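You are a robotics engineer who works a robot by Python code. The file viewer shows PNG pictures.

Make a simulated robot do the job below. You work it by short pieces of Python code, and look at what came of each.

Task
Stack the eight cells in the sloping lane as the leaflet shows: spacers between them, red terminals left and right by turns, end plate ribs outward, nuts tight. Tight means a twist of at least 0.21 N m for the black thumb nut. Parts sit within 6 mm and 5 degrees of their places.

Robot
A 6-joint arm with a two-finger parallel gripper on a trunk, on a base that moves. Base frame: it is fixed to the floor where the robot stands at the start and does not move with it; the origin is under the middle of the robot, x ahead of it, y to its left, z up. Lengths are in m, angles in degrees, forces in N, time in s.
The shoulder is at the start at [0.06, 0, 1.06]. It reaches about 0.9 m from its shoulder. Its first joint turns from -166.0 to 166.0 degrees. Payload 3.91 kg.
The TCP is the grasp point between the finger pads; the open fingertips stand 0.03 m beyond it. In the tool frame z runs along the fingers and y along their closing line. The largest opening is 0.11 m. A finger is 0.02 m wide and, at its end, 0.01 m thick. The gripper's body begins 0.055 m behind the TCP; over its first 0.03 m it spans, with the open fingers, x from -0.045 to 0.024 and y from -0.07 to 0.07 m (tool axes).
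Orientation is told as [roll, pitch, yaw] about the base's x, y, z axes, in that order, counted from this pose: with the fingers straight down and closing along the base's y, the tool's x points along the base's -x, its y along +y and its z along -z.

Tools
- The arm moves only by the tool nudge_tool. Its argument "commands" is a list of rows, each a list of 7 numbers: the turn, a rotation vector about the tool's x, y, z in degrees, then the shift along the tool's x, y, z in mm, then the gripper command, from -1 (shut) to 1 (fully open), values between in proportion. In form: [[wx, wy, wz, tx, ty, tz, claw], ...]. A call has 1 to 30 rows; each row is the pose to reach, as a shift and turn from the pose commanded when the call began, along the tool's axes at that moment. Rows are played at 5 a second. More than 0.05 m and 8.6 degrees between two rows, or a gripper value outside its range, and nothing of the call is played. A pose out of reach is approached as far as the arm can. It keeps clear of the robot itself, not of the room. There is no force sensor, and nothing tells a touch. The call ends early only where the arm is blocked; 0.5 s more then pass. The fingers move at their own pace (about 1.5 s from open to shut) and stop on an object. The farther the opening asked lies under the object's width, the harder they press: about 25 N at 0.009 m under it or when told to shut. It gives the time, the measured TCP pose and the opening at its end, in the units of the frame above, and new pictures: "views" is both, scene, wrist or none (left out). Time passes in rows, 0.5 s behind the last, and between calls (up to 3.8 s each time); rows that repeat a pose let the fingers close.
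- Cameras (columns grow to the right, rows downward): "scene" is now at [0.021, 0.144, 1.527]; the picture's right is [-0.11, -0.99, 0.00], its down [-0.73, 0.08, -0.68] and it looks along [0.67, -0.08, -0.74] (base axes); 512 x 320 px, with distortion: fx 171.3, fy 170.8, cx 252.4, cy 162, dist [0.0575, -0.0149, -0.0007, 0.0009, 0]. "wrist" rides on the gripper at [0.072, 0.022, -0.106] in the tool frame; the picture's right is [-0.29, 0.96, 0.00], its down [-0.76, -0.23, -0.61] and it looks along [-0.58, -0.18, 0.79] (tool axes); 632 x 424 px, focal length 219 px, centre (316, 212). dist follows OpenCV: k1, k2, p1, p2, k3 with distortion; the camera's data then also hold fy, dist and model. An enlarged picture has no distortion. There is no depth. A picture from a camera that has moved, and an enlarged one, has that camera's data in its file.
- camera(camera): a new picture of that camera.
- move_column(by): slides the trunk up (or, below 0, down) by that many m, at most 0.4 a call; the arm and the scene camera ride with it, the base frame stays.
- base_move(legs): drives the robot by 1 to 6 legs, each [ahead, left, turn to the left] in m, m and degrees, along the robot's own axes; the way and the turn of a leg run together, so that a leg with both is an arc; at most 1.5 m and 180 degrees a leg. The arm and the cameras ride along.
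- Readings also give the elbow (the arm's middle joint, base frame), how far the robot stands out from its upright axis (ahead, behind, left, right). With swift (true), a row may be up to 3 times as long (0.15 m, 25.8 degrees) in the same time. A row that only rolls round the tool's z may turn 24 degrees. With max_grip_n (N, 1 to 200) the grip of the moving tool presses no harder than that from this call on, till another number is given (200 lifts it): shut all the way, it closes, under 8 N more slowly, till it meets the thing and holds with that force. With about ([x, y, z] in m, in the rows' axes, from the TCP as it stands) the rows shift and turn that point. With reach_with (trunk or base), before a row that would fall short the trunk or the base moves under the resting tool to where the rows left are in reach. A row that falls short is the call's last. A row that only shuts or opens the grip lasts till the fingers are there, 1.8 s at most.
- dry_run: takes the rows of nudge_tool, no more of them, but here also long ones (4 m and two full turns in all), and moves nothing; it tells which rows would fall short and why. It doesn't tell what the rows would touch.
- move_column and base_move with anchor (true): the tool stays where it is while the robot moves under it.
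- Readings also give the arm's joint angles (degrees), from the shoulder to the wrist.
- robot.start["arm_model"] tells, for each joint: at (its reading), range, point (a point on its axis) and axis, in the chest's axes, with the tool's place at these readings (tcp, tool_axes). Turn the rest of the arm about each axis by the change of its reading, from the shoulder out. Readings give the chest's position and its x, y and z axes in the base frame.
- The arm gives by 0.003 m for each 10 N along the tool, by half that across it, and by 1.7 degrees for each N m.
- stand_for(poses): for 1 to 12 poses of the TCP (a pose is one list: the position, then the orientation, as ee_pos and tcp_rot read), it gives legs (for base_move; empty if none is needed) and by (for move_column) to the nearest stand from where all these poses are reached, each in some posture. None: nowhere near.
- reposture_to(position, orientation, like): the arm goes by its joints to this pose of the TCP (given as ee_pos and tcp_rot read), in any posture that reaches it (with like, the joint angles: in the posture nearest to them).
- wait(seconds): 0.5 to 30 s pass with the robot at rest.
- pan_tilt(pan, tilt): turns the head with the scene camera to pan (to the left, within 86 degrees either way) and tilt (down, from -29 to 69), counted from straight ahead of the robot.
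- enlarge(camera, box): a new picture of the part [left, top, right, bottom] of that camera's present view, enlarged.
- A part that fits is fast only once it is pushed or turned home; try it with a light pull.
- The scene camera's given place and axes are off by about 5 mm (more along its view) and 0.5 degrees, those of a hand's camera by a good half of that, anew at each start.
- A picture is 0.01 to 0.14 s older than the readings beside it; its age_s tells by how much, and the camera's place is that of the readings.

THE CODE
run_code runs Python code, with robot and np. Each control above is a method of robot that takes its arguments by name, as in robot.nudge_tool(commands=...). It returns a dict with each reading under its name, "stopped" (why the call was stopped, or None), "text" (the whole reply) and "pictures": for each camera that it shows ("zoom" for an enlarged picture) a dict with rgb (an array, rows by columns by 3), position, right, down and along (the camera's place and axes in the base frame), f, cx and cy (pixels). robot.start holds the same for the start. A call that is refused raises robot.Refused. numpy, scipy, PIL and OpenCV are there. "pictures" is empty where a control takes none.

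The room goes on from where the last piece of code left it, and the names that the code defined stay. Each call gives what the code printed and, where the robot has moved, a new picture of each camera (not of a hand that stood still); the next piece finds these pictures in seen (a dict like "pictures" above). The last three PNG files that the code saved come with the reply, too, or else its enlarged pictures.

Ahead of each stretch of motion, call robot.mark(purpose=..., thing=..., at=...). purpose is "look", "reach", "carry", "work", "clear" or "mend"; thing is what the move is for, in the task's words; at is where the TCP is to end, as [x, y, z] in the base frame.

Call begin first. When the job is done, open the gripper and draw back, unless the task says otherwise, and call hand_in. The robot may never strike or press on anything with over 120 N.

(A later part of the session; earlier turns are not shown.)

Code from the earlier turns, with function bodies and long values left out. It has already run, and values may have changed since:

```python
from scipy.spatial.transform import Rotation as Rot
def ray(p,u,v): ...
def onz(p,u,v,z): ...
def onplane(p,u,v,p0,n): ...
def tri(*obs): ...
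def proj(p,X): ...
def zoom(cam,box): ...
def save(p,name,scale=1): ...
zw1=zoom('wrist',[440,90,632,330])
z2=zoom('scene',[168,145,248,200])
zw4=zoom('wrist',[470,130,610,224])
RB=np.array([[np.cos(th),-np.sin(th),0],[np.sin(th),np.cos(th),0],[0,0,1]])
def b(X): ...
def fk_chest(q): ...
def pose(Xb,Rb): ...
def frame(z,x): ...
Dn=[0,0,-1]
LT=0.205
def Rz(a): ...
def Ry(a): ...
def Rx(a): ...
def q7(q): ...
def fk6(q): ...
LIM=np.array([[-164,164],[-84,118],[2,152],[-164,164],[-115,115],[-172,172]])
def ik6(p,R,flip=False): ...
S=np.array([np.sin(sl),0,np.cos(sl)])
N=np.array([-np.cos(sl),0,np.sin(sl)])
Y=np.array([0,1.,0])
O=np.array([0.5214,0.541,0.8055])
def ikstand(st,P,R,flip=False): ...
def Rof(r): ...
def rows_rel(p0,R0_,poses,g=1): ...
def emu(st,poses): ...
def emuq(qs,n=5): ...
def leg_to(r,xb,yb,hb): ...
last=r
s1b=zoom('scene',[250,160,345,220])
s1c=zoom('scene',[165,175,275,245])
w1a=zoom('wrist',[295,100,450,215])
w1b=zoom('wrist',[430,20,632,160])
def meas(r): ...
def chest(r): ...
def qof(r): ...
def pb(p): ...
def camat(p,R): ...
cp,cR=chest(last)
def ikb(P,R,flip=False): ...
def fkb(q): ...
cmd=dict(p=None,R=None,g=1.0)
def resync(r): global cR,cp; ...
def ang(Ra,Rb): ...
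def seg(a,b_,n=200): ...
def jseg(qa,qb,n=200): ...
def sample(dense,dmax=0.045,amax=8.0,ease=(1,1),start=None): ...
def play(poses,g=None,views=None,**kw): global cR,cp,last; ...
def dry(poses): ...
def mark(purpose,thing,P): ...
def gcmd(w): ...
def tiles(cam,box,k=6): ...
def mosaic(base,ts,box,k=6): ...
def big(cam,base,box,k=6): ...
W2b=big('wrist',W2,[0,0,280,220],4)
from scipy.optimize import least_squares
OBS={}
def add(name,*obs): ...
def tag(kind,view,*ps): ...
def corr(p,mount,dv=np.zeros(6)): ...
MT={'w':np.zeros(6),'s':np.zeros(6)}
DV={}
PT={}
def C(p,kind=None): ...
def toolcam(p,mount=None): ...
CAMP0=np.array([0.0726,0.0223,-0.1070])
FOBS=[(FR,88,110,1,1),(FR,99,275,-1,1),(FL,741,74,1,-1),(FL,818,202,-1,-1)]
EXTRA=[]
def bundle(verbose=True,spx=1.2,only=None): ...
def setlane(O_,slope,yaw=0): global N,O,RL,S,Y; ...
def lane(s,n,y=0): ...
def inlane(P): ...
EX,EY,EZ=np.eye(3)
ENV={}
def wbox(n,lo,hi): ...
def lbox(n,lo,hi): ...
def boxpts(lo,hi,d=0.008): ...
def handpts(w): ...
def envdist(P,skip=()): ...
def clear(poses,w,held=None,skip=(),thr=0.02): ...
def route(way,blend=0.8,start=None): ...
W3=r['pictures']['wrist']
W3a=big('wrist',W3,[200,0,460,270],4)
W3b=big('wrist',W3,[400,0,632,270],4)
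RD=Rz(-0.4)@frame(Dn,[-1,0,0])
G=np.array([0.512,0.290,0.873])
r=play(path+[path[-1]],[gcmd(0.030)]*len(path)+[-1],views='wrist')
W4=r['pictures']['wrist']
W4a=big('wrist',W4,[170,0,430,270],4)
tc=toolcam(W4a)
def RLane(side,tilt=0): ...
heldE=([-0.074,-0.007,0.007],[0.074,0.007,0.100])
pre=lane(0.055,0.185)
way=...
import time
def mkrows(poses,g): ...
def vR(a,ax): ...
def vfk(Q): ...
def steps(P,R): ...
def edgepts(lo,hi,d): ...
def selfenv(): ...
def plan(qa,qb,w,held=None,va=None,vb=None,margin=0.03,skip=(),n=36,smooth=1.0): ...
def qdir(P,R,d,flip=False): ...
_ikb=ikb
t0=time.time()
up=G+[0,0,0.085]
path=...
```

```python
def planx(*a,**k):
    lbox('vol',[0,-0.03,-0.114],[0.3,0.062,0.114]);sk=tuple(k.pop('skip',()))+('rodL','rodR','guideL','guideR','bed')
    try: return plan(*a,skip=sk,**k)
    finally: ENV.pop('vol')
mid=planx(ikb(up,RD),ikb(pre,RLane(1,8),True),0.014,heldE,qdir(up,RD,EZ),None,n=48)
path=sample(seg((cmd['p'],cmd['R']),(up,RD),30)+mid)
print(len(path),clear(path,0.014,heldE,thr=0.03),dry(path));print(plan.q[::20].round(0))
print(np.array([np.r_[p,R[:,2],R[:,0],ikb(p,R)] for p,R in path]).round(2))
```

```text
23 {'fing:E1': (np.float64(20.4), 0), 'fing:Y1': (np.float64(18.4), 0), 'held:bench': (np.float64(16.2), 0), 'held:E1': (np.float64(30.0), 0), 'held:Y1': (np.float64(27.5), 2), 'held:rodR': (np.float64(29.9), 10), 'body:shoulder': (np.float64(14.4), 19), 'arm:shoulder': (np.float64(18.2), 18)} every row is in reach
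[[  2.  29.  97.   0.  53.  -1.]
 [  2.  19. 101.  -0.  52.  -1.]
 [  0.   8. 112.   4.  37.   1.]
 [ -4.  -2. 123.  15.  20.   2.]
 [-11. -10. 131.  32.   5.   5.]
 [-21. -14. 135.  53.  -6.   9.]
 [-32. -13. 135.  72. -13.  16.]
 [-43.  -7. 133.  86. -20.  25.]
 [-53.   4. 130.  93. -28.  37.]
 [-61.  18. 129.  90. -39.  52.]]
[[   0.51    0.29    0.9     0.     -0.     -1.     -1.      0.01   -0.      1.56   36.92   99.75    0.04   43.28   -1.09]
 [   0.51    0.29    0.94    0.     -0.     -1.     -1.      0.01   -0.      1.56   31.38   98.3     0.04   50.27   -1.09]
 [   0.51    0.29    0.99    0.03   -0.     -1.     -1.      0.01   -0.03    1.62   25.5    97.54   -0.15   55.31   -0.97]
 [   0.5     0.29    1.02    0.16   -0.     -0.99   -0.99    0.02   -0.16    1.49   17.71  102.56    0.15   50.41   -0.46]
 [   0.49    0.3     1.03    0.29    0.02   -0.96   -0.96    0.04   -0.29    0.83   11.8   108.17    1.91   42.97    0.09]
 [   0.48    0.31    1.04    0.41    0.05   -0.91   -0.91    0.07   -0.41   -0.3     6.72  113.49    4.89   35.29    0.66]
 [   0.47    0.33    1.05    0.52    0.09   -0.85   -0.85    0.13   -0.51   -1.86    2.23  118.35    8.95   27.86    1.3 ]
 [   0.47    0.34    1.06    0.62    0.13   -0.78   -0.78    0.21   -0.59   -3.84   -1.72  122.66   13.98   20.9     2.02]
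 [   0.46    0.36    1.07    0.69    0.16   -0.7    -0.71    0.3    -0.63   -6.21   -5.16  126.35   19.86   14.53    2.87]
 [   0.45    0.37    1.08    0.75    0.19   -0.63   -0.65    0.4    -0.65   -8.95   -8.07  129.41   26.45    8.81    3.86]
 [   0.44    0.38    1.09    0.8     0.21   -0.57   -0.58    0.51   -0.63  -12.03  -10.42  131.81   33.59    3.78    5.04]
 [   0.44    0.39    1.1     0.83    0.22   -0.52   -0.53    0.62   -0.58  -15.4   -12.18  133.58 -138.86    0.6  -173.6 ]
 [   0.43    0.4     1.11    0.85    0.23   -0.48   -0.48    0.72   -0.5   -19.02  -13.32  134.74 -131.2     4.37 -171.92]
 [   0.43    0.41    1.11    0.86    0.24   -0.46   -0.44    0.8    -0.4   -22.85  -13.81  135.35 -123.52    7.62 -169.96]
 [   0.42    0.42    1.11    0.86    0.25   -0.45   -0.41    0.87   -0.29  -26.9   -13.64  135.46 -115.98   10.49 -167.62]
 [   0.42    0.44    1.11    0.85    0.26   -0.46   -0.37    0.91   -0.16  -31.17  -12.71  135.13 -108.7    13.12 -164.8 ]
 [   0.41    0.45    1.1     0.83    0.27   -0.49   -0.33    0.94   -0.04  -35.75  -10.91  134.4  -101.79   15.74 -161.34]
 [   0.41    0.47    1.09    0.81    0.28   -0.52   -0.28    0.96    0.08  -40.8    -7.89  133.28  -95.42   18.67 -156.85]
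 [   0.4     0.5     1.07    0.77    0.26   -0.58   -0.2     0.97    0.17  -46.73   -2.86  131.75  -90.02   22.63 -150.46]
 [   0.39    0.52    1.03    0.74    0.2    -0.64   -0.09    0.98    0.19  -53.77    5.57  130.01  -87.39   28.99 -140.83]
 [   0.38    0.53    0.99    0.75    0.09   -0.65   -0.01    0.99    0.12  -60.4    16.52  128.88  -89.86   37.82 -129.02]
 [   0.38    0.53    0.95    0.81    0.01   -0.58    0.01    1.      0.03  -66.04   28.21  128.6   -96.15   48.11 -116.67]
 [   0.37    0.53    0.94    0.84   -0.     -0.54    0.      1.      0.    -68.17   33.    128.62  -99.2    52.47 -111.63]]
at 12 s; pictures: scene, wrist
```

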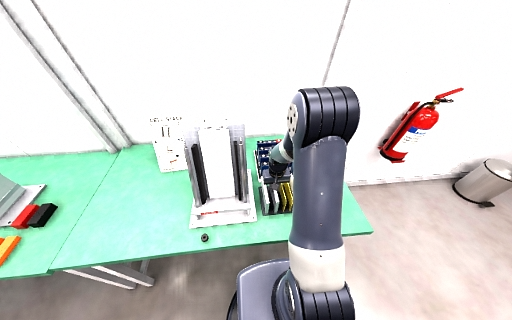

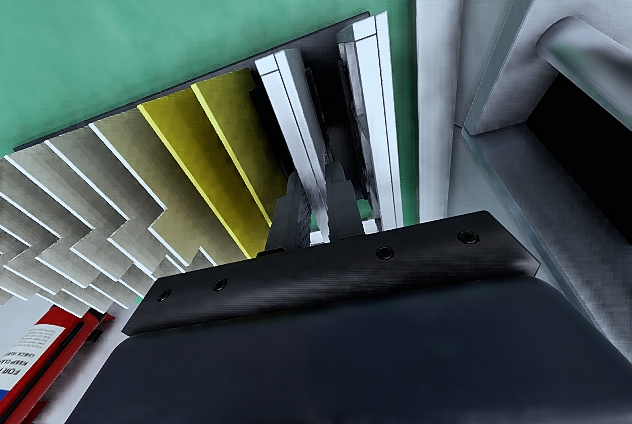

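```python
mark('carry','end plate',lane(0.026,0.10))
r=play(path,-1,views='both')
W5=r['pictures']['wrist'];tag('w','W5',W5)
W5a=big('wrist',W5,[130,0,490,300],3.2);tag('w','W5',W5a);save(W5a,'a.png')
```

```text
t 17.4 pos [0.3732 0.5341 0.9416] err mm [-1.   1.1  0.1] deg [ 0.2   0.31 -0.08] w 0.0136 q [-67.9  32.9 128.9  80.1 -52.1  68.8] cz 1.059
at 17 s; pictures: scene, wrist, a.png
```

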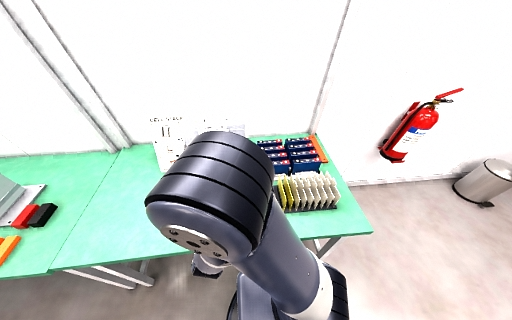

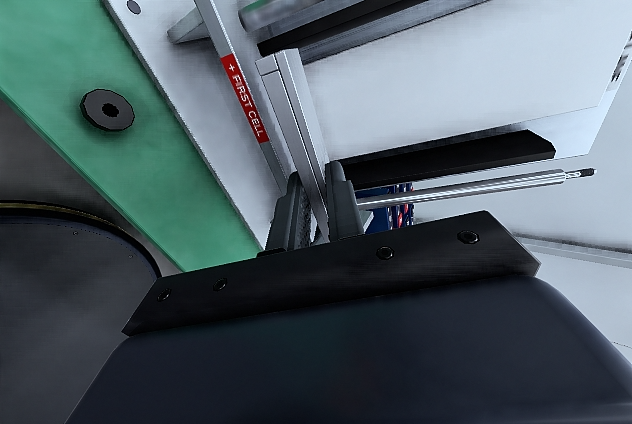

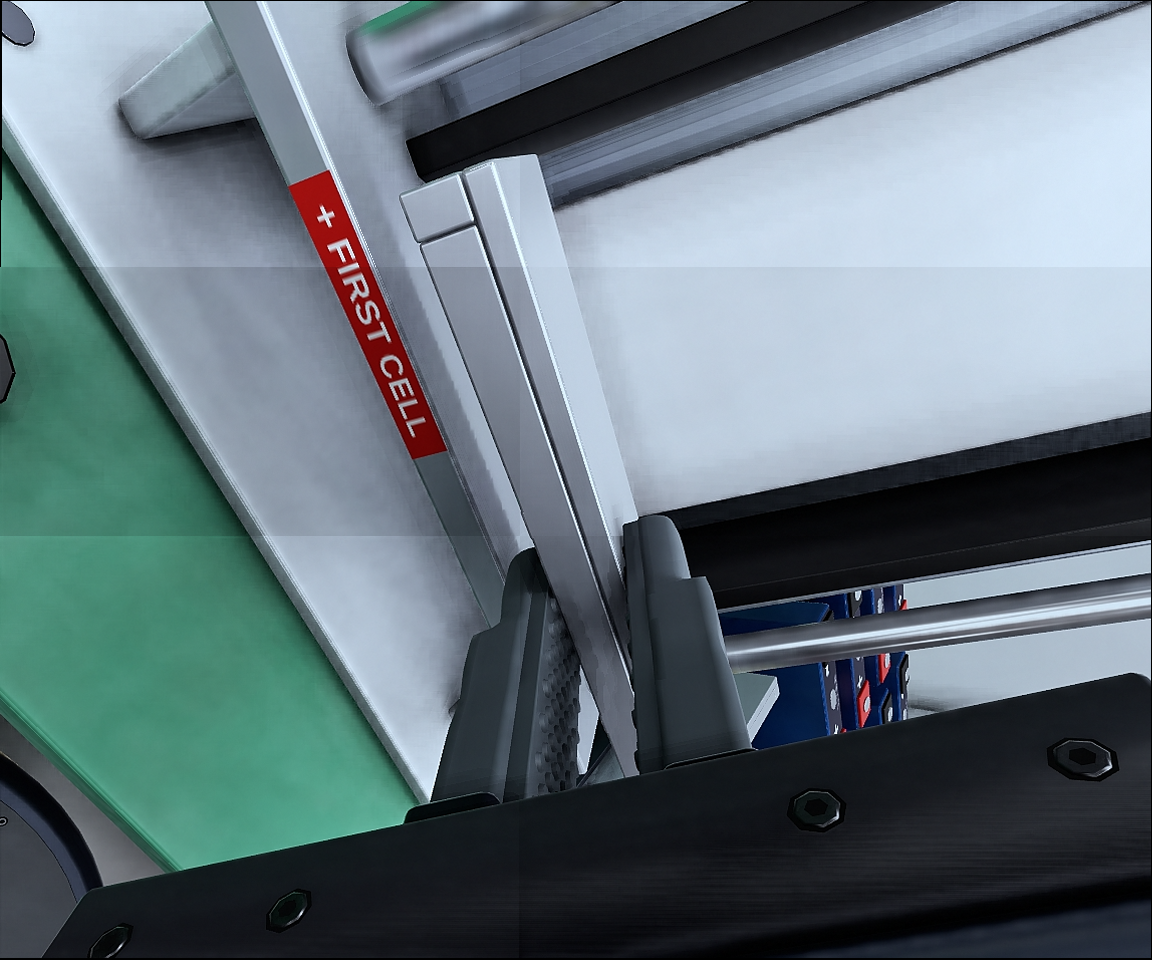

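```python
W5b=big('wrist',W5,[470,0,632,215],5);tag('w','W5',W5b);save(W5b,'a.png')
W5c=big('wrist',W5,[60,0,320,170],4.5);tag('w','W5',W5c);save(W5c,'b.png')
```

```text
at 17 s; pictures: a.png, b.png
```

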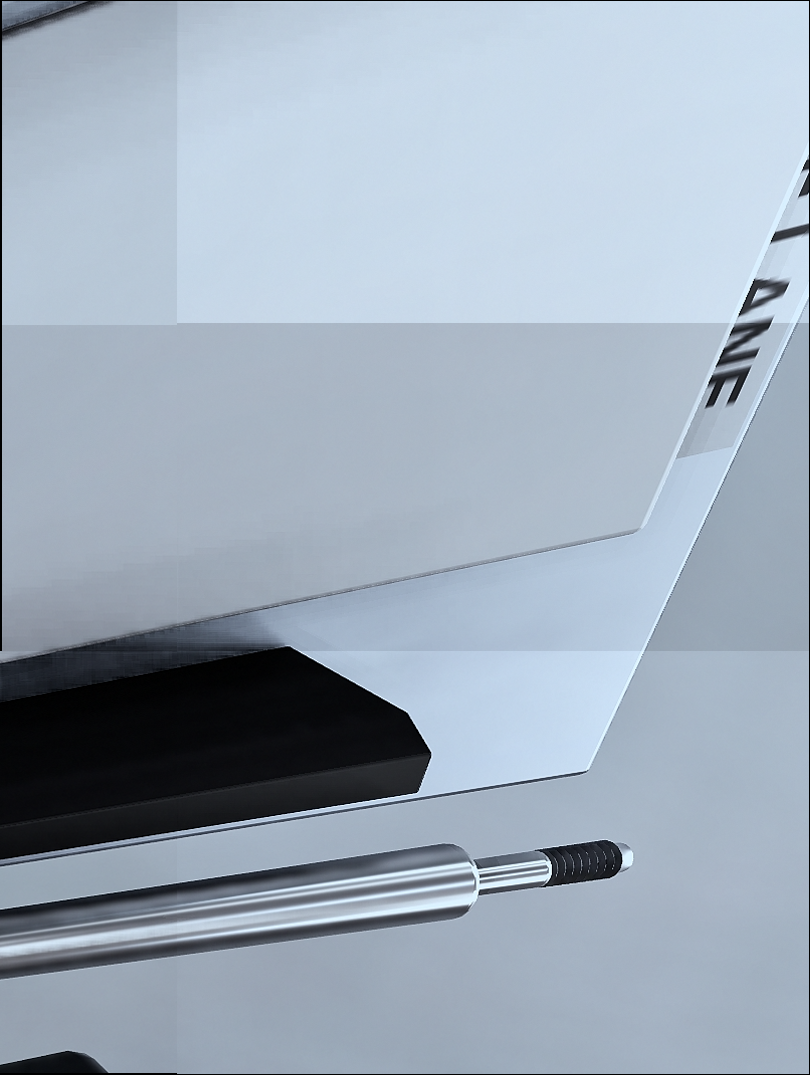

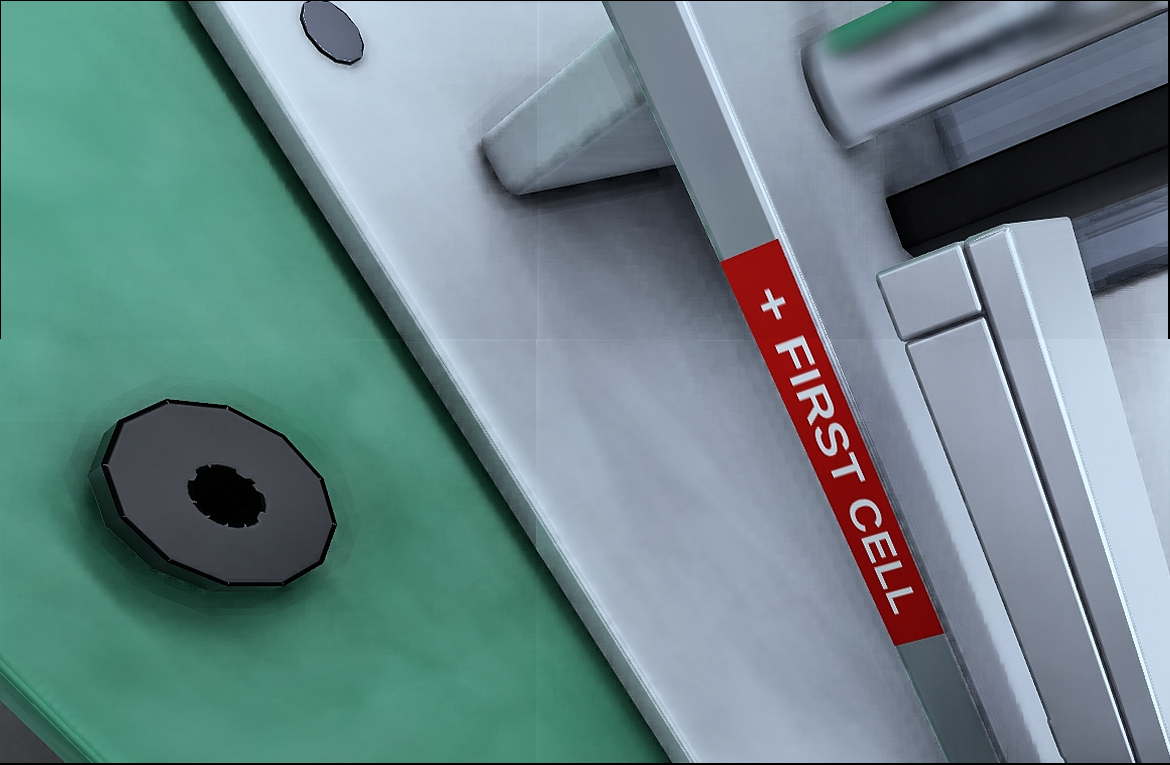

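```python
add('nut1',(W5c,226,496));add('boltFL',(W5c,332,32));add('rodR',(W5b,629,856));add('bedTR',(W5b,640,529));add('gRtopFi',(W5b,431,753))
add('labL',(W5c,779,239),(w1b,465,180),(s1c,167,172),(z2,115,153),(zw4,523,163));add('labR',(W5c,944,633),(w1b,353,213),(s1c,244,165),(z2,188,168),(zw4,416,155))
add('gRtopBi',(W5b,290,647),(W2b,563,610));add('gRtopC',(W5b,408,713),(W2b,325,495));add('gRtopFo',(W5b,418,792),(W2b,205,517))
OBS['bedTR']=OBS['bedTR'][1:];OBS['nut1']=[o for o in OBS['nut1'] if o[0] is not zw1]
LP=dict(Ox=0.52,Oy=0.532,Oz=0.817,slope=25.,yaw=-0.3,bhw=0.059,blen=0.32,ry=0.105,rn=0.055,rlen=0.296,rr=0.007,gin=0.076,gn=0.05,glen=0.28,shn=0.094,shw=0.124,bn=-0.01)
LSC=dict(slope=0.2,yaw=0.2)
def lframe(L):
    sl=np.radians(L['slope']);Z=Rz(L['yaw']);M=Z@np.array([[np.sin(sl),-np.cos(sl),0],[0,0,1],[np.cos(sl),np.sin(sl),0]]);o=np.array([L['Ox'],L['Oy'],L['Oz']])
    return lambda s,n,y:o+M@[s,n,y]
LPTS=dict(bedBL=lambda L:(0,0,L['bhw']),bedBR=lambda L:(0,0,-L['bhw']),bedTL=lambda L:(L['blen'],0,L['bhw']),bedTR=lambda L:(L['blen'],0,-L['bhw']),
  rodR=lambda L:(L['rlen'],L['rn'],-L['ry']),rodL=lambda L:(L['rlen'],L['rn'],L['ry']),shelfFL=lambda L:(0,L['shn'],L['shw']),shelfFR=lambda L:(0,L['shn'],-L['shw']),
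  gRtopBi=lambda L:(L['glen'],L['bn'],-L['gin']),gLtopBi=lambda L:(L['glen'],L['bn'],L['gin']))
bedL=lambda L:((0,0,L['bhw']),(0.3,0,L['bhw']),0);bedR=lambda L:((0,0,-L['bhw']),(0.3,0,-L['bhw']),0);bedB=lambda L:((0,0,-.05),(0,0,.05),0)
rodRl=lambda L:((0,L['rn'],-L['ry']),(0.3,L['rn'],-L['ry']),L['rr']);rodLl=lambda L:((0,L['rn'],L['ry']),(0.3,L['rn'],L['ry']),L['rr'])
LLN=[(bedL,W5a,556,209),(bedL,W5a,1150,2),(bedR,W5a,680,511),(bedR,W5a,1150,412),(bedR,W5b,2,662),(bedR,W5b,630,532),(bedR,W2b,290,232),(bedR,W2b,640,626),(bedL,W2b,612,3),(bedB,W2b,462,2),(bedB,W3b,622,308),(bedB,W3b,926,220),
 (rodRl,W3b,387,112),(rodRl,W3b,926,579),(rodRl,W3b,298,216),(rodRl,W3b,926,892),(rodRl,W5b,2,910),(rodRl,W5b,2,978),(rodRl,W5b,450,843),(rodRl,W5b,450,919),(rodRl,W5a,728,636),(rodRl,W5a,735,672),
 (rodLl,W5c,850,148),(rodLl,W5c,1168,10),(rodLl,W5c,825,33),(rodLl,W5c,890,2)]
def linedist(cam,u,v,A,B_):
    o,d=ray(cam,u,v);a=(B_-A)/np.linalg.norm(B_-A);n=np.cross(d,a);n/=np.linalg.norm(n);return (A-o)@n
def bundle(verbose=True,spx=1.2,only=None):
    names=[n for n in OBS if len({o[0]['view'] for o in OBS[n]})>1];views=sorted({o[0]['view'] for n in names for o in OBS[n]}|{l[1]['view'] for l in LLN});lk=list(LP)
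    lsc=np.array([200. if k in LSC else 1 for k in lk])
    x0=np.r_[MT['w'],MT['s'],np.concatenate([DV.get(v,np.zeros(6)) for v in views]),np.concatenate([tri(*[(C(p),u,v) for p,u,v in OBS[n]])[0] for n in names]),np.array([LP[k] for k in lk])/lsc,0.056,0.01,0.03]
    pics={id(o[0]):o[0] for n in names for o in OBS[n]};pics.update({id(l[1]):l[1] for l in LLN});nv=12+6*len(views);npt=nv+3*len(names)
    def res(x,det=False):
        m={'w':x[:6],'s':x[6:12]};dv=dict(zip(views,x[12:nv].reshape(-1,6)));X=x[nv:npt].reshape(-1,3);hw,hx,hz=x[-3:];L=dict(zip(lk,x[npt:-3]*lsc));lf=lframe(L)
        cc={k:corr(p,m[p['kind']],dv[p['view']]) for k,p in pics.items()}
        out=[];D={}
        for n,P in zip(names,X):
            for p,u,v in OBS[n]:
                e=proj(cc[id(p)],P)[0]-[u,v];out+=list(e/(spx*p.get('sig',1)));D.setdefault(n,[]).append(round(float(np.linalg.norm(e)),1))
        PP=dict(zip(names,X));D['_p']={};D['_l']=[]
        for n,f in LPTS.items():
            e=PP[n]-lf(*f(L));out+=list(e/0.0007);D['_p'][n]=(e*1000).round(1).tolist()
        for f,p,u,v in LLN:
            A,B_,rad=f(L);d=linedist(cc[id(p)],u,v,lf(*A),lf(*B_));d=abs(d)-rad if rad else d;out.append(d/0.0004);D['_l'].append(round(float(d*1000),1))
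        if det: return D
        out+=list(m['w']/([0.003]*3+[0.005]*3))+list(m['s']/([0.005,0.005,0.01]+[0.009]*3))
        for v in views: out+=list(dv[v]/([0.0006]*3+[0.0012]*3))
        for p,u,v,sx,sy in FOBS: out+=list((proj(toolcam(p,m['w']),[sx*hx,sy*hw,hz])[0]-[u,v])/2.5)
        out+=[(hw-0.055)/0.0015,(hx-0.01)/0.0005,(hz-0.03)/0.001,(L['gn']-0.05)/0.001]
        for f in EXTRA: out+=list(f(PP))
        return np.array(out)
    s=least_squares(res,x0,loss='soft_l1',f_scale=2,x_scale=0.001,max_nfev=25);x=s.x
    MT['w'],MT['s']=x[:6],x[6:12];DV.update(dict(zip(views,x[12:nv].reshape(-1,6))));PT.update(dict(zip(names,x[nv:npt].reshape(-1,3))));LP.update(dict(zip(lk,x[npt:-3]*lsc)))
    sd=np.sqrt(np.diag(np.linalg.inv(s.jac.T@s.jac)))
    print('wrist',(x[:3]*1000).round(1),np.degrees(x[3:6]).round(2),'+-',(sd[:3]*1000).round(1),np.degrees(sd[3:6]).round(2),'finger',x[-3:]*1000);print('scene',(x[6:9]*1000).round(1),np.degrees(x[9:12]).round(2))
    print({k:(round(float(LP[k]),4),round(float(e),4)) for k,e in zip(lk,sd[npt:-3]*lsc)})
    setlane([LP['Ox'],LP['Oy'],LP['Oz']],LP['slope'],LP['yaw'])
    if verbose:
        D=res(x,True);print(D['_p'],D['_l'])
        for i,n in enumerate(names):
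            if only is None or any(n.startswith(o) for o in only): print(n,PT[n],(1000*inlane(PT[n])).round(1),(1000*sd[nv+3*i:][:3]).round(1),D[n])
        print({v:((DV[v][:3]*1000).round(1).tolist(),np.degrees(DV[v][3:]).round(2).tolist()) for v in views})
t0=time.time();bundle(only=['g','lab','nut','bolt','rod','bed','Y','E1']);print(time.time()-t0)
tc=toolcam(W5a)
print([1000*onplane(tc,u,v,[0,0,0.007],EZ) for u,v in [(400,196),(495,159)]], 1000*onplane(tc,537,155,[0,0.007,0],EY))
```

```text
wrist [-1.7 -0.7  3.6] [-0.02  0.1  -0.2 ] +- [0.2 0.5 1.3] [0.08 0.06 0.06] finger [55.838   9.8612 30.1176]
scene [ 0.9 -7.3  9.2] [0.14 0.18 0.32]
{'Ox': (0.5205, 0.0008), 'Oy': (0.5327, 0.0006), 'Oz': (0.814, 0.0013), 'slope': (24.1203, 0.098), 'yaw': (-0.3582, 0.1325), 'bhw': (0.0593, 0.0002), 'blen': (0.3188, 0.001), 'ry': (0.1048, 0.0002), 'rn': (0.0504, 0.0005), 'rlen': (0.2981, 0.0009), 'rr': (0.0079, 0.0001), 'gin': (0.0754, 0.0006), 'gn': (0.05, 0.001), 'glen': (0.2666, 0.0009), 'shn': (0.0933, 0.0008), 'shw': (0.1242, 0.0008), 'bn': (-0.0117, 0.0007)}
{'bedBL': [0.2, 0.5, 1.0], 'bedBR': [0.4, 0.3, 0.2], 'bedTL': [-0.1, -0.7, 1.1], 'bedTR': [0.4, -0.2, -1.4], 'rodR': [0.1, 0.2, 0.5], 'rodL': [-0.3, -0.1, -0.4], 'shelfFL': [0.1, -0.7, -0.8], 'shelfFR': [-0.8, -0.7, -0.6], 'gRtopBi': [-0.1, 0.3, 0.2], 'gLtopBi': [0.1, 0.3, -0.2]} [-0.0, -0.3, -1.2, -0.2, 0.1, 0.3, 0.2, 0.1, 0.1, 0.0, -0.1, -0.1, 0.2, 0.1, 0.1, 0.1, -0.1, -0.1, -0.0, -0.0, -0.1, -0.5, 0.0, -0.1, 0.2, 0.2]
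boltFL [0.425  0.6699 0.7723] [-77.4  71.  136.5] [1.  0.8 1.6] [0.8, 0.1, 0.8, 0.6, 0.2]
boltFR [0.4233 0.397  0.7711] [ -78.5   70.4 -136.4] [1.  0.9 1.6] [0.5, 0.3, 1.0, 0.6, 0.0, 0.1]
boltBR [0.6997 0.393  0.7743] [  37.4 -180.5 -138.6] [4.3 1.2 4.9] [0.7, 0.7]
nut1 [0.3602 0.6116 0.7788] [-97.9 132.4  77.8] [0.9 0.7 1.6] [0.3, 1.1, 0.5, 0.1]
rodR [0.5957 0.4277 1.1072] [ 298.6   50.5 -104.6] [0.8 0.5 1.2] [1.3, 2.2, 0.9, 0.6, 1.0]
rodL [0.5967 0.6369 1.1063] [297.7  50.5 104.6] [1.1 0.8 1.3] [0.1, 0.2, 1.1]
bedTL [0.651  0.5904 1.106 ] [319.7   0.6  58.5] [0.9 0.6 1.3] [1.1, 1.6, 2.4, 0.6]
bedTR [0.6508 0.4724 1.1035] [317.7  -1.  -59.5] [0.8 0.5 1.2] [2.3, 0.5, 1.4]
bedBL [0.5211 0.5925 0.815 ] [ 1.   0.2 59.7] [1.  0.8 1.4] [0.3, 1.6, 0.9, 0.8]
bedBR [0.5205 0.4738 0.8141] [  0.3  -0.3 -58.9] [0.8 0.6 1.3] [1.1, 0.5, 0.5]
E1fl [0.4398 0.3408 0.861 ] [  10.4   91.8 -192.4] [0.8 0.7 2. ] [1.1, 0.3, 0.3]
E1fr [0.4396 0.3271 0.8608] [  10.2   91.9 -206.1] [0.8 0.6 1.7] [0.5, 1.0, 0.6, 0.4]
E1bl [0.5862 0.3386 0.8642] [  73.2  -40.5 -193.8] [0.8 0.6 1.3] [3.9, 1.5]
E1br [0.5867 0.3261 0.8624] [  71.8  -41.8 -206.2] [0.9 0.9 1.9] [0.3, 0.1]
Y1f [0.439  0.2539 0.8635] [  12.6   93.  -279.4] [0.8 0.6 1.5] [2.2, 1.6, 0.7, 0.4]
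Y1b [0.5855 0.2523 0.8635] [  72.4  -40.7 -280. ] [0.8 0.6 1.3] [2.1, 0.6, 0.2, 0.7]
Y2f [0.4381 0.2231 0.8648] [  13.5   94.2 -310.2] [1.4 0.8 2.7] [0.9, 0.7]
Y2b [0.5854 0.2225 0.863 ] [  72.1  -41.  -309.8] [0.9 0.7 1.4] [0.4, 0.3, 0.2]
gRtopFi [0.5923 0.4523 1.0735] [266.5  40.1 -80. ] [0.8 0.5 1.2] [21.0, 1.5, 1.8]
gLtopBi [0.6407 0.6076 1.0523] [266.5 -11.9  75.6] [0.9 0.7 1.3] [0.1, 0.4, 1.1]
labL [0.4351 0.618  0.8509] [-1.4 93.5 84.7] [1.  0.7 1.2] [0.4, 2.5, 1.3, 0.5, 1.1]
labR [0.4343 0.5487 0.8513] [-1.2 94.  15.4] [0.9 0.6 1.1] [0.4, 0.3, 1.7, 0.9, 1.3]
gRtopBi [0.6395 0.4569 1.0527] [266.7 -11.5 -75.1] [0.8 0.5 1.2] [0.9, 0.9]
gRtopC [0.6014 0.4573 1.0696] [266.5  30.2 -75. ] [0.8 0.5 1.2] [0.4, 0.3]
gRtopFo [0.5921 0.4442 1.0734] [266.3  40.2 -88.1] [0.8 0.5 1.2] [0.8, 0.5]
{'S0': ([-0.1, 0.1, 0.3], [0.04, -0.0, 0.02]), 'S1': ([0.1, -0.2, -0.2], [-0.04, 0.01, -0.03]), 'W0': ([-0.1, -0.0, 0.0], [-0.0, 0.02, 0.01]), 'W1': ([0.1, 0.3, 0.3], [0.05, -0.03, 0.03]), 'W2': ([-0.2, -0.2, 0.3], [-0.09, 0.02, -0.02]), 'W3': ([-0.2, 1.1, -0.3], [0.03, 0.03, -0.0]), 'W4': ([0.2, -0.9, -0.6], [-0.02, -0.03, 0.0]), 'W5': ([0.2, -0.1, 0.2], [0.03, -0.04, 0.01])}
47.078601121902466
[array([73.3677, -5.9799,  7.    ]), array([73.4439,  7.3359,  7.    ])] [72.8887  7.     88.2128]
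at 17 s; pictures: none, as the robot has not moved
```

```python
OBS['gRtopFi']=OBS['gRtopFi'][1:]
for sg,nm in ((1,'L'),(-1,'R')):
    a=sorted([sg*0.0752,sg*0.088]);lbox('guide'+nm,[0,-0.012,a[0]],[0.2665,0.040,a[1]])
    lbox('rod'+nm,[0,0.0425,sg*0.105-0.008],[0.298,0.0585,sg*0.105+0.008])
def truep(r):
    p,R=meas(r);ps=[p,fkb(qof(r))[0]]
    if 'wrist' in r['pictures']: ps.append(RB.T@r['pictures']['wrist']['position']-R@CAMP0)
    return np.array(ps)
print(1000*inlane(truep(last)),1000*inlane(cmd['p']))
FLIP=[True]
def ikb(P,R,flip=None): return _ikb(P,R,FLIP[0] if flip is None else flip)
Rt=RLane(1,9);yo=-0.0006
T=lane(0.026,0.1035,yo)
path=sample(route([('L',lane(0.036,0.145,yo),Rt,0.3),('L',T,Rt)]),dmax=0.018)
print(len(path),clear(path,0.014,([-0.074,-0.007,0.010],[0.074,0.007,0.102]),thr=0.01),dry(path))
r=play(path,-1,views='wrist');print(1000*inlane(truep(r)))
W6=r['pictures']['wrist'];tag('w','W6',W6)
W6a=big('wrist',W6,[130,0,490,300],3.2);tag('w','W6',W6a);save(W6a,'a.png')
```

```text
[[ 56.2619 186.6455   0.4616]
 [ 56.1538 186.0818  -0.6707]
 [ 55.0487 186.3354  -1.0621]] [ 56.6045 185.6704  -0.6664]
6 {'held:guideL': (np.float64(1.7), 3), 'held:guideR': (np.float64(0.6), 3), 'held:shelf': (np.float64(3.1), 5), 'fing:shelf': (np.float64(4.5), 5), 'held:bed': (np.float64(1.7), 5)} every row is in reach
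t 18.8 pos [0.4335 0.5343 0.8812] err mm [-3.1  1.6  1.2] deg [-0.12  0.35 -0.11] w 0.0137 q [-56.3  47.3 122.2  63.  -51.6  79. ] cz 1.059
[[ 25.8097 106.8553   0.9908]
 [ 25.0671 106.5158  -0.2153]
 [ 25.2668 106.0972  -0.2172]]
at 19 s; pictures: scene, wrist, a.png
```

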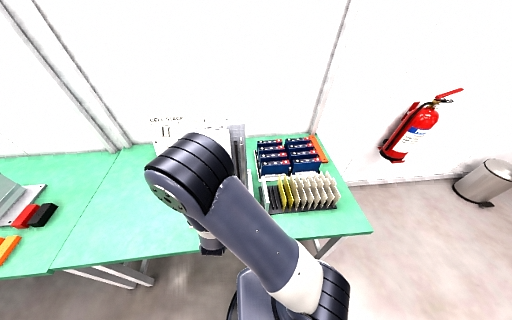

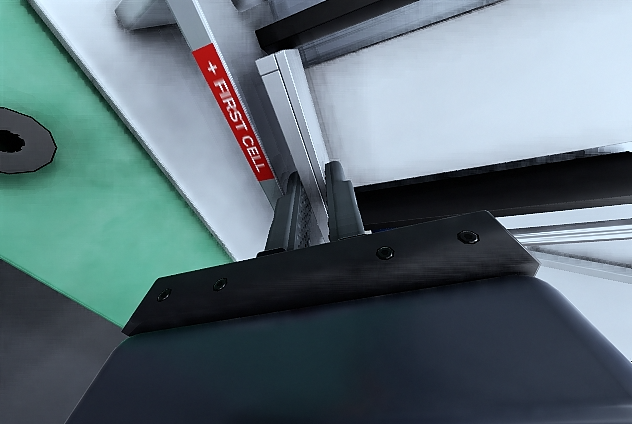

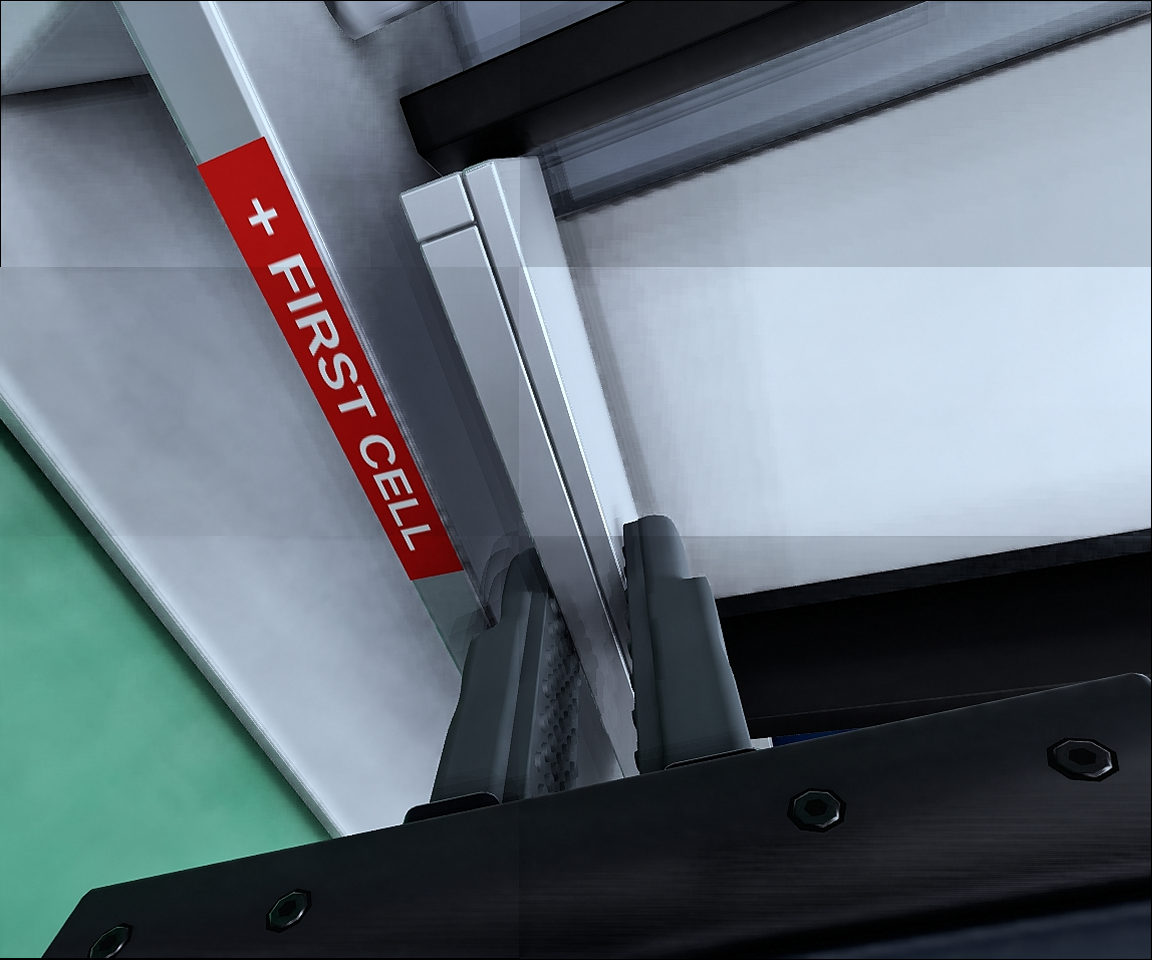

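```python
X=onplane(C(W6a),539,157,O,N);print(1000*inlane(X))
print('label',1000*inlane(onplane(C(W6a),264,137,lane(0,0.094),N)),1000*inlane(onplane(C(W6a),464,571,lane(0,0.094),N)),1000*inlane(tri((C(W6a),264,137),(C(W5c),779,239))[0]))
T2=lane(0.0265,0.1052,yo)
mark('clear','end plate',lane(0.035,0.17,yo))
go=gcmd(0.0205)
out=[(T2,Rt)]*3+sample(seg((T2,Rt),(lane(0.0265,0.135,yo),Rt)),dmax=0.009,ease=(1,0),start=(T2,Rt))+[(lane(0.030,0.152,yo),Rt),(lane(0.036,0.168,yo),Rt),(lane(0.040,0.175,yo),Rt)]
r=play(out,go,views='wrist');print(1000*inlane(truep(r)))
W7=r['pictures']['wrist'];tag('w','W7',W7)
W7a=big('wrist',W7,[130,0,490,300],3.2);tag('w','W7',W7a);save(W7a,'a.png')
```

```text
[14.9482 -0.     72.6016]
label [ 0.1978 94.     84.4535] [ 0.1519 94.     15.351 ] [-7.8    79.6141 86.0182]
t 21.8 pos [0.3796 0.5327 0.9222] err mm [ 2.4 -0.3  0.2] deg [-0.12  0.22 -0.14] w 0.0204 q [-66.9  37.5 128.1  76.9 -52.5  73.2] cz 1.059
[[ 41.1828 172.8503  -0.9105]
 [ 39.9188 173.5199  -0.9965]
 [ 40.5266 173.1443   0.165 ]]
at 22 s; pictures: scene, wrist, a.png
```

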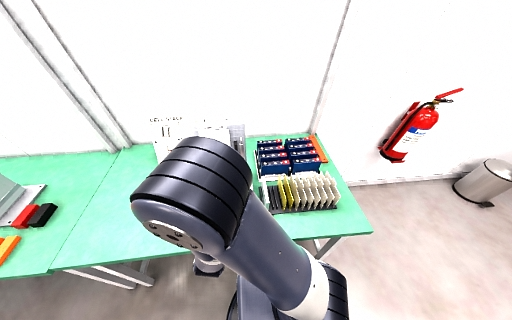

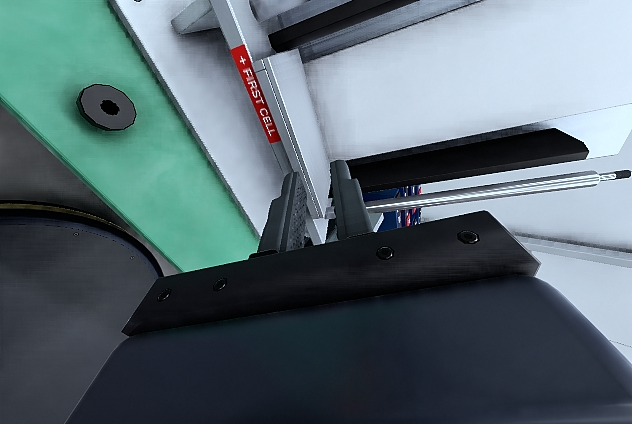

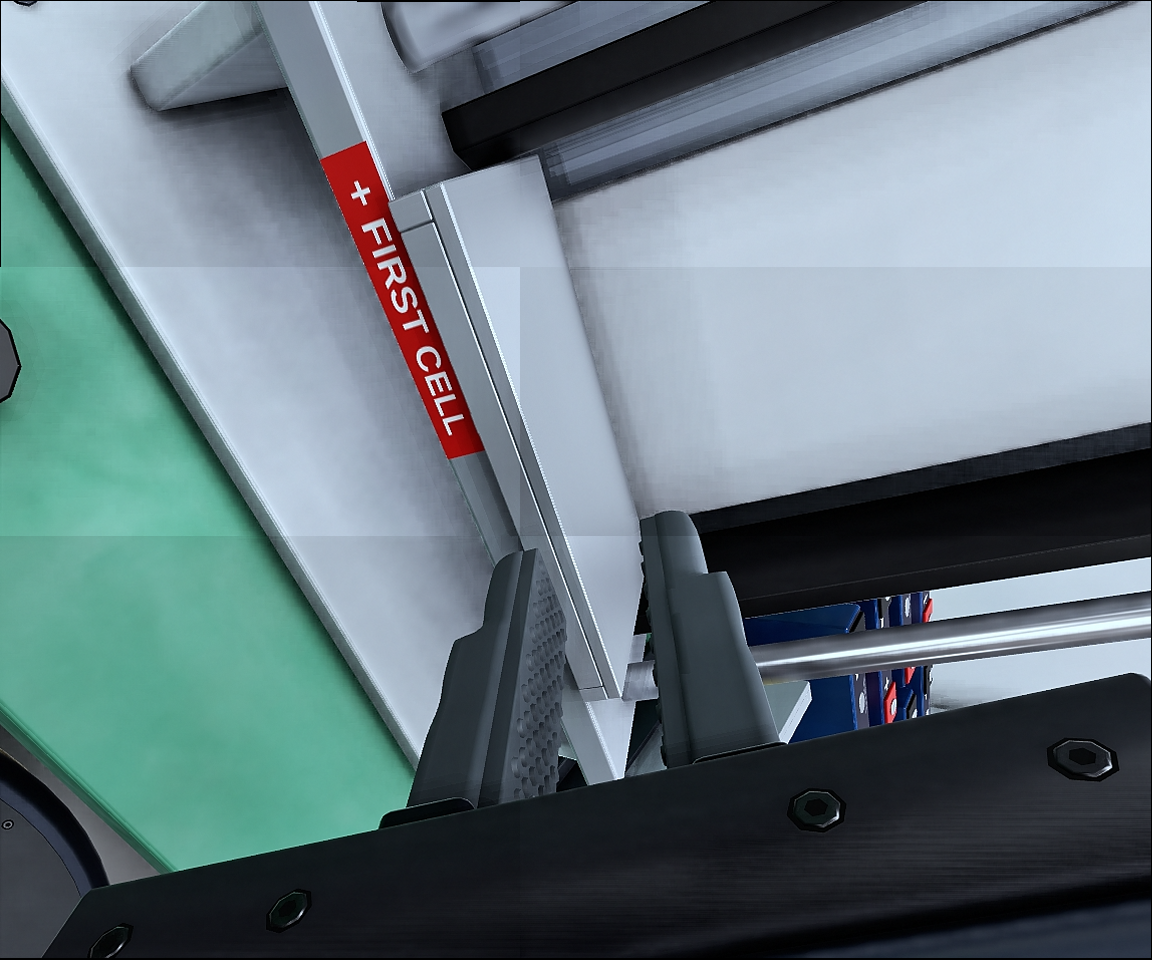

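```python
def ons(p,s,*uv): return np.array([1000*inlane(onplane(C(p),u,v,lane(s,0),S)) for u,v in uv]).round(1)
def onn(p,n,*uv): return np.array([1000*inlane(onplane(C(p),u,v,lane(0,n),N)) for u,v in uv]).round(1)
print(ons(W7a,0.014,(442,184),(539,155),(621,699),(640,520)))
print(ons(W7a,0.0,(391,203)))
print(onn(W7a,0.094,(366,141),(484,451),(391,203),(442,184)))
print(onn(W7a,0.0,(556,203),(539,155),(640,520)))
print(1000*inlane(RB.T@seen['wrist']['position']),1000*inlane(RB.T@W7['position']))
r=robot.camera(camera='wrist');print(r['text']);print(1000*inlane(RB.T@r['pictures']['wrist']['position']))
```

```text
[[ 14.   93.7  74.2]
 [ 14.   -6.8  73.9]
 [ 14.   95.  -75.2]
 [ 14.   -7.5 -60. ]]
[[-0.  91.  74.3]]
[[ 1.1 94.  85.8]
 [ 0.1 94.  16.5]
 [ 1.3 94.  74.3]
 [14.1 94.  74.2]]
[[ 16.7  -0.   60.3]
 [ 15.5  -0.   73.9]
 [ 15.7   0.  -56.5]]
[ 78.9425 275.7175  72.4146] [ 78.9425 275.7175  72.4146]
taken
[ 78.9425 275.7175  72.4146]
at 22 s; pictures: none, as the robot has not moved
```

```python
print(PT['rackFL'],PT['rackFR'])
print('E1 bottom',tri((C(W3a),513,150),(C(W4a),665,135),(C(w1a),492,50)))
print('E2 bottom',tri((C(W3a),398,196),(C(W4a),517,193),(C(s1b),134,280)))
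print('Y1 bottom',tri((C(W3a),231,256),(C(W4a),314,270),(C(s1b),184,276)))
for k in ['P%d'%i for i in range(1,8)]+['Y1','Y2']: print(k,PT[k+'f'],PT[k+'b'])
print([onplane(C(W3a),u,v,[0,0.193,0],EY) for u,v in [(79,827),(48,872)]],[onplane(C(W4a),u,v,[0,0.193,0],EY) for u,v in [(123,988),(72,1063)]])
W3f=C(W3);print([onplane(W3f,u,v,[0,0.193,0],EY) for u,v in [(146,102),(194,175),(185,183),(211,218),(220,207),(246,246)]])
for k in PT:
    if k[0] in 'LR' and k[1].isdigit(): print(k,PT[k])
```

```text
[0.4345 0.353  0.7655] [ 0.4268 -0.0006  0.7742]
E1 bottom (array([0.4394, 0.3275, 0.7673]), array([0.0004, 0.0003, 0.0007]))
E2 bottom (array([0.4397, 0.2977, 0.7654]), array([0.0008, 0.0002, 0.001 ]))
Y1 bottom (array([0.4393, 0.2529, 0.7622]), array([0.001 , 0.0007, 0.0018]))
P1 [0.4359 0.1928 0.8653] [0.5856 0.1925 0.863 ]
P2 [0.4367 0.1639 0.8667] [0.5852 0.1629 0.863 ]
P3 [0.4367 0.1336 0.8657] [0.587  0.1318 0.8594]
P4 [0.4366 0.1033 0.8658] [0.5873 0.1016 0.8588]
P5 [0.4363 0.0728 0.867 ] [0.5857 0.0717 0.8604]
P6 [0.4369 0.0429 0.8661] [0.5816 0.0423 0.8646]
P7 [0.4354 0.0138 0.8674] [0.5823 0.0132 0.8656]
Y1 [0.439  0.2539 0.8635] [0.5855 0.2523 0.8635]
Y2 [0.4381 0.2231 0.8648] [0.5854 0.2225 0.863 ]
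[array([0.5315, 0.193 , 0.8619]), array([0.5305, 0.193 , 0.8799])] [array([0.5316, 0.193 , 0.8623]), array([0.5302, 0.193 , 0.881 ])]
[array([0.4381, 0.193 , 0.8624]), array([0.4947, 0.193 , 0.8658]), array([0.4939, 0.193 , 0.8804]), array([0.5297, 0.193 , 0.8809]), array([0.5318, 0.193 , 0.8618]), array([0.5844, 0.193 , 0.8636])]
R1r [0.6612 0.0318 0.8682]
R1b [0.662  0.1397 0.8683]
L1r [0.6625 0.2012 0.8679]
L1b [0.663  0.3093 0.8682]
R2r [0.7189 0.0316 0.8686]
R2b [0.7205 0.1367 0.866 ]
R3r [0.777  0.0304 0.868 ]
R3b [0.7789 0.1364 0.8659]
L2r [0.7203 0.2004 0.8675]
L3b [0.7799 0.3078 0.8674]
at 22 s; pictures: none, as the robot has not moved
```

```python
STK=[0.014]
def setstack(s,tab=False):
    STK[0]=s;lbox('stack',[0,0,-0.074],[s,0.101 if s>0.03 else 0.095,0.074])
setstack(0.014)
def qnow():
    qm=qof(last);c=[_ikb(cmd['p'],cmd['R'],f) for f in (False,True)];return min(c,key=lambda q:np.abs(q-qm).max()),bool(np.abs(c[1]-qm).max()<np.abs(c[0]-qm).max())
def reach_path(G,R,w,h=0.05,out=None,slow=0.02,n=44,margin=0.03):
    qa,fl=qnow()
    va=qdir(cmd['p'],cmd['R'],out,fl) if out is not None else None
    A=np.array(G)-R[:,2]*h
    mid=planx(qa,_ikb(A,R,False),w,None,va,qdir(A,R,R[:,2],False),n=n,margin=margin)
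    p1=sample(mid,ease=(1,0));p2=sample(seg((A,R),(np.array(G),R)),dmax=slow,ease=(0,1),start=(A,R))
    return p1,p2
GY1=np.array([0.512,0.2528,0.877])
p1,p2=reach_path(GY1,RD,0.0205,h=0.04,out=N)
FLIP[0]=False
print(len(p1),len(p2),clear(p1+p2,0.0205,thr=0.03),dry(p1+p2));print(plan.q[::20].round(0))
```

```text
14 3 {'body:shoulder': (np.float64(26.9), 3), 'arm:shoulder': (np.float64(25.6), 4), 'fing:stack': (np.float64(29.8), 6), 'fing:Y1': (np.float64(8.5), 15), 'fing:Y2': (np.float64(8.0), 15)} every row is in reach
[[-67.  37. 128.  78. -52.  73.]
 [-65.  35. 129.  76. -48.  69.]
 [-58.  31. 129.  70. -39.  62.]
 [-48.  27. 130.  60. -25.  52.]
 [-36.  23. 130.  49. -11.  42.]
 [-25.  21. 128.  38.   4.  32.]
 [-14.  20. 124.  27.  18.  21.]
 [ -5.  22. 117.  17.  31.  12.]
 [  1.  26. 109.   8.  41.   3.]
 [  6.  31. 102.   2.  46.  -4.]]
at 22 s; pictures: scene, wrist
```

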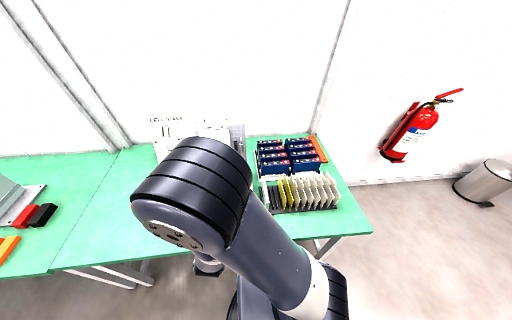

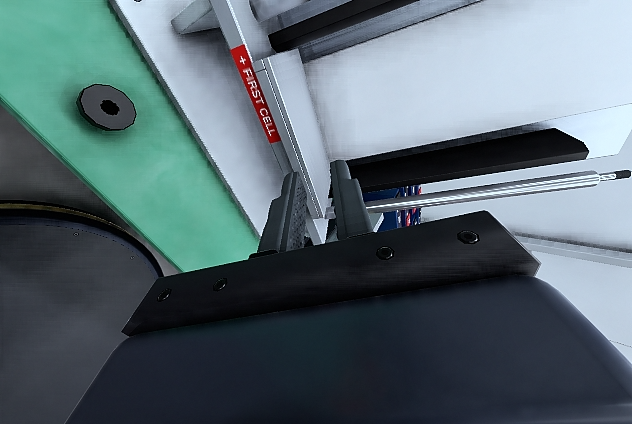

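```python
def reach_path(G,R,w,h=0.05,out=None,slow=0.016,n=44,margin=0.03):
    qa,fl=qnow()
    va=qdir(cmd['p'],cmd['R'],out,fl) if out is not None else None
    A=np.array(G)-R[:,2]*h
    mid=planx(qa,_ikb(A,R,False),w,None,va,qdir(A,R,R[:,2],False),n=n,margin=margin)
    p1=sample(mid,ease=(1,1));p2=sample(seg((A,R),(np.array(G),R)),dmax=slow,ease=(0,1),start=(A,R))
    return p1,p2
p1,p2=reach_path(GY1,RD,0.0205,h=0.045,out=N)
mark('reach','yellow sheet',GY1)
r=play(p1+p2+[p2[-1]]*2,[gcmd(0.0205)]*(len(p1+p2)+1)+[-1],views='both')
W8=r['pictures']['wrist'];tag('w','W8',W8);S3=r['pictures']['scene'];tag('s','S3',S3)
W8a=big('wrist',W8,[200,0,400,270],4);tag('w','W8',W8a);save(W8a,'a.png')
s3=zoom('scene',[180,175,265,228]);tag('s','S3',s3);save(s3,'b.png',2)
```

```text
t 27.1 pos [0.5129 0.2525 0.8761] err mm [ 0.9 -0.3 -0.9] deg [-0.1  0.1 -0.2] w 0.0021 q [ 6.9 40.2 99.3  0.2 40.6 -6.7] cz 1.06
at 27 s; pictures: scene, wrist, a.png, b.png
```

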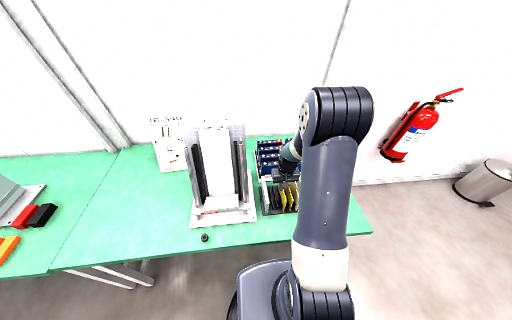

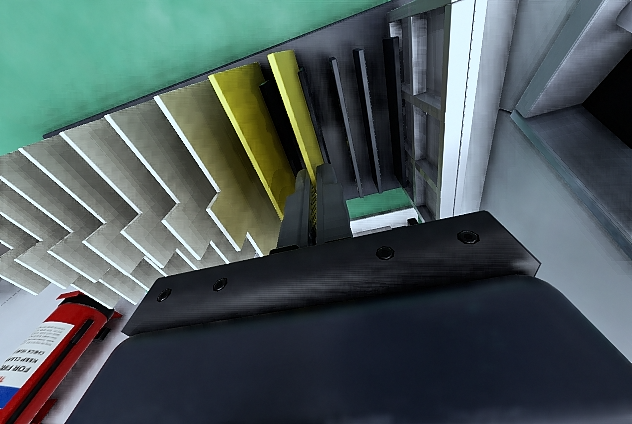

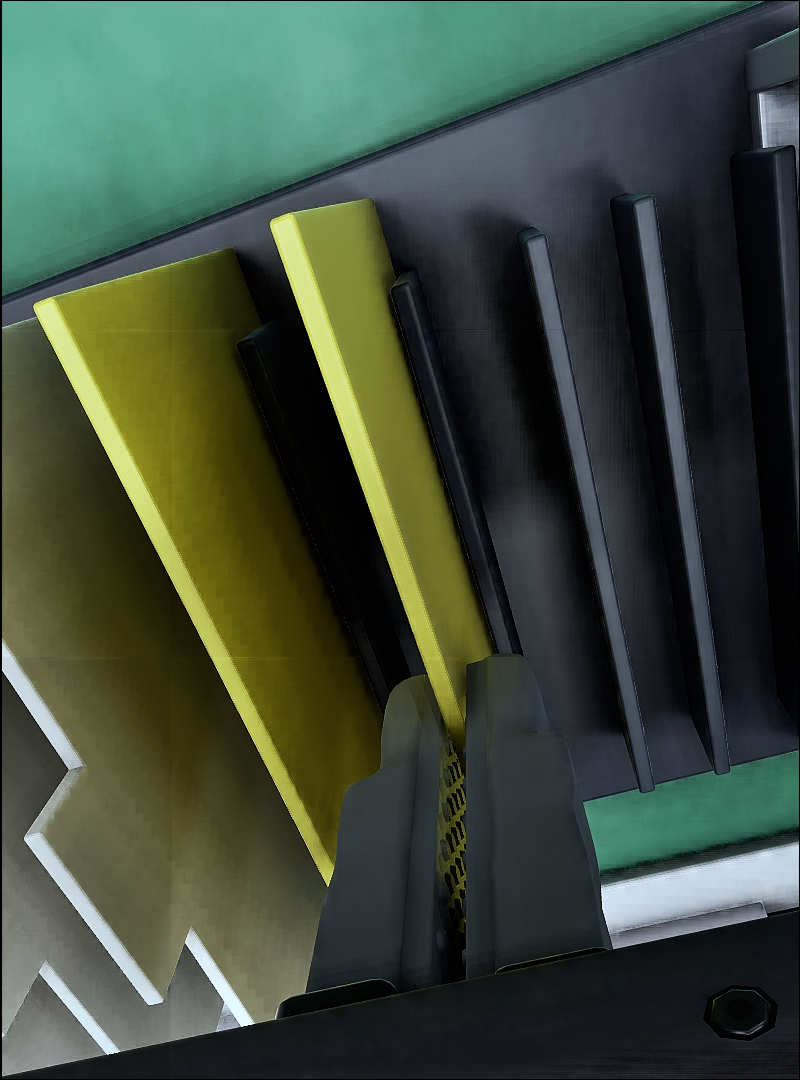

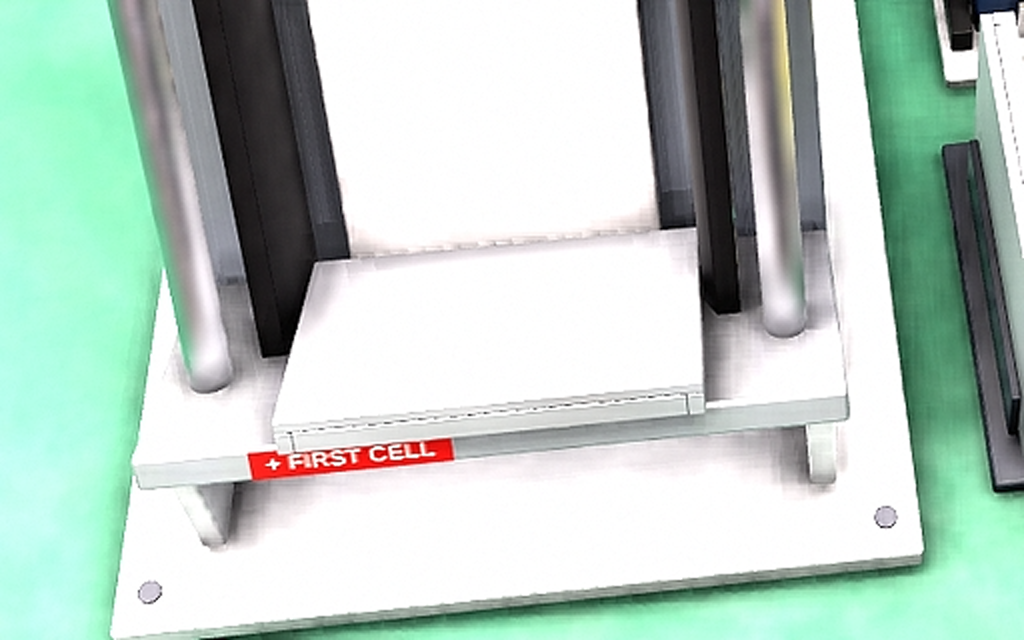

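```python
h=lambda *uv:[(u/2-0.25,v/2-0.25) for u,v in uv]
print('plate',ons(s3,0.014,*h((273,427),(704,384),(316,262),(697,228))))
print('shelf',ons(s3,0.0,*h((133,464),(847,396),(280,451),(705,413))))
print('tri',1000*inlane(tri((C(s3),*h((273,427))[0]),(C(W7a),442,184))[0]),1000*inlane(tri((C(s3),*h((316,262))[0]),(C(W7a),539,155))[0]),1000*inlane(tri((C(s3),*h((704,384))[0]),(C(W7a),621,699))[0]))
tc=toolcam(W8a)
print(1000*onplane(tc,281,215,[0,0,0.0135],EZ),1000*onplane(tc,281,215,[0,0,0],EY),1000*onplane(tc,373,198,[0,0.0015,0],EY),1000*onplane(tc,373,198,[0,0,0.109],EZ))
```

```text
plate [[ 14.   99.5  74. ]
 [ 14.   99.7 -73.2]
 [ 14.    1.8  73.5]
 [ 14.    3.3 -73. ]]
shelf [[  -0.    93.9  124.7]
 [  -0.    96.2 -122.6]
 [  -0.    94.9   74.6]
 [  -0.    97.6  -72.5]]
tri [ 16.7243 102.5629  73.5915] [16.2899  4.8007 73.2789] [ 14.44    98.798  -72.8554]
[74.0277  0.0424 13.5   ] [74.033   0.     13.7463] [ 73.4754   1.5    114.0302] [ 73.4299   1.9322 109.    ]
at 27 s; pictures: none, as the robot has not moved
```

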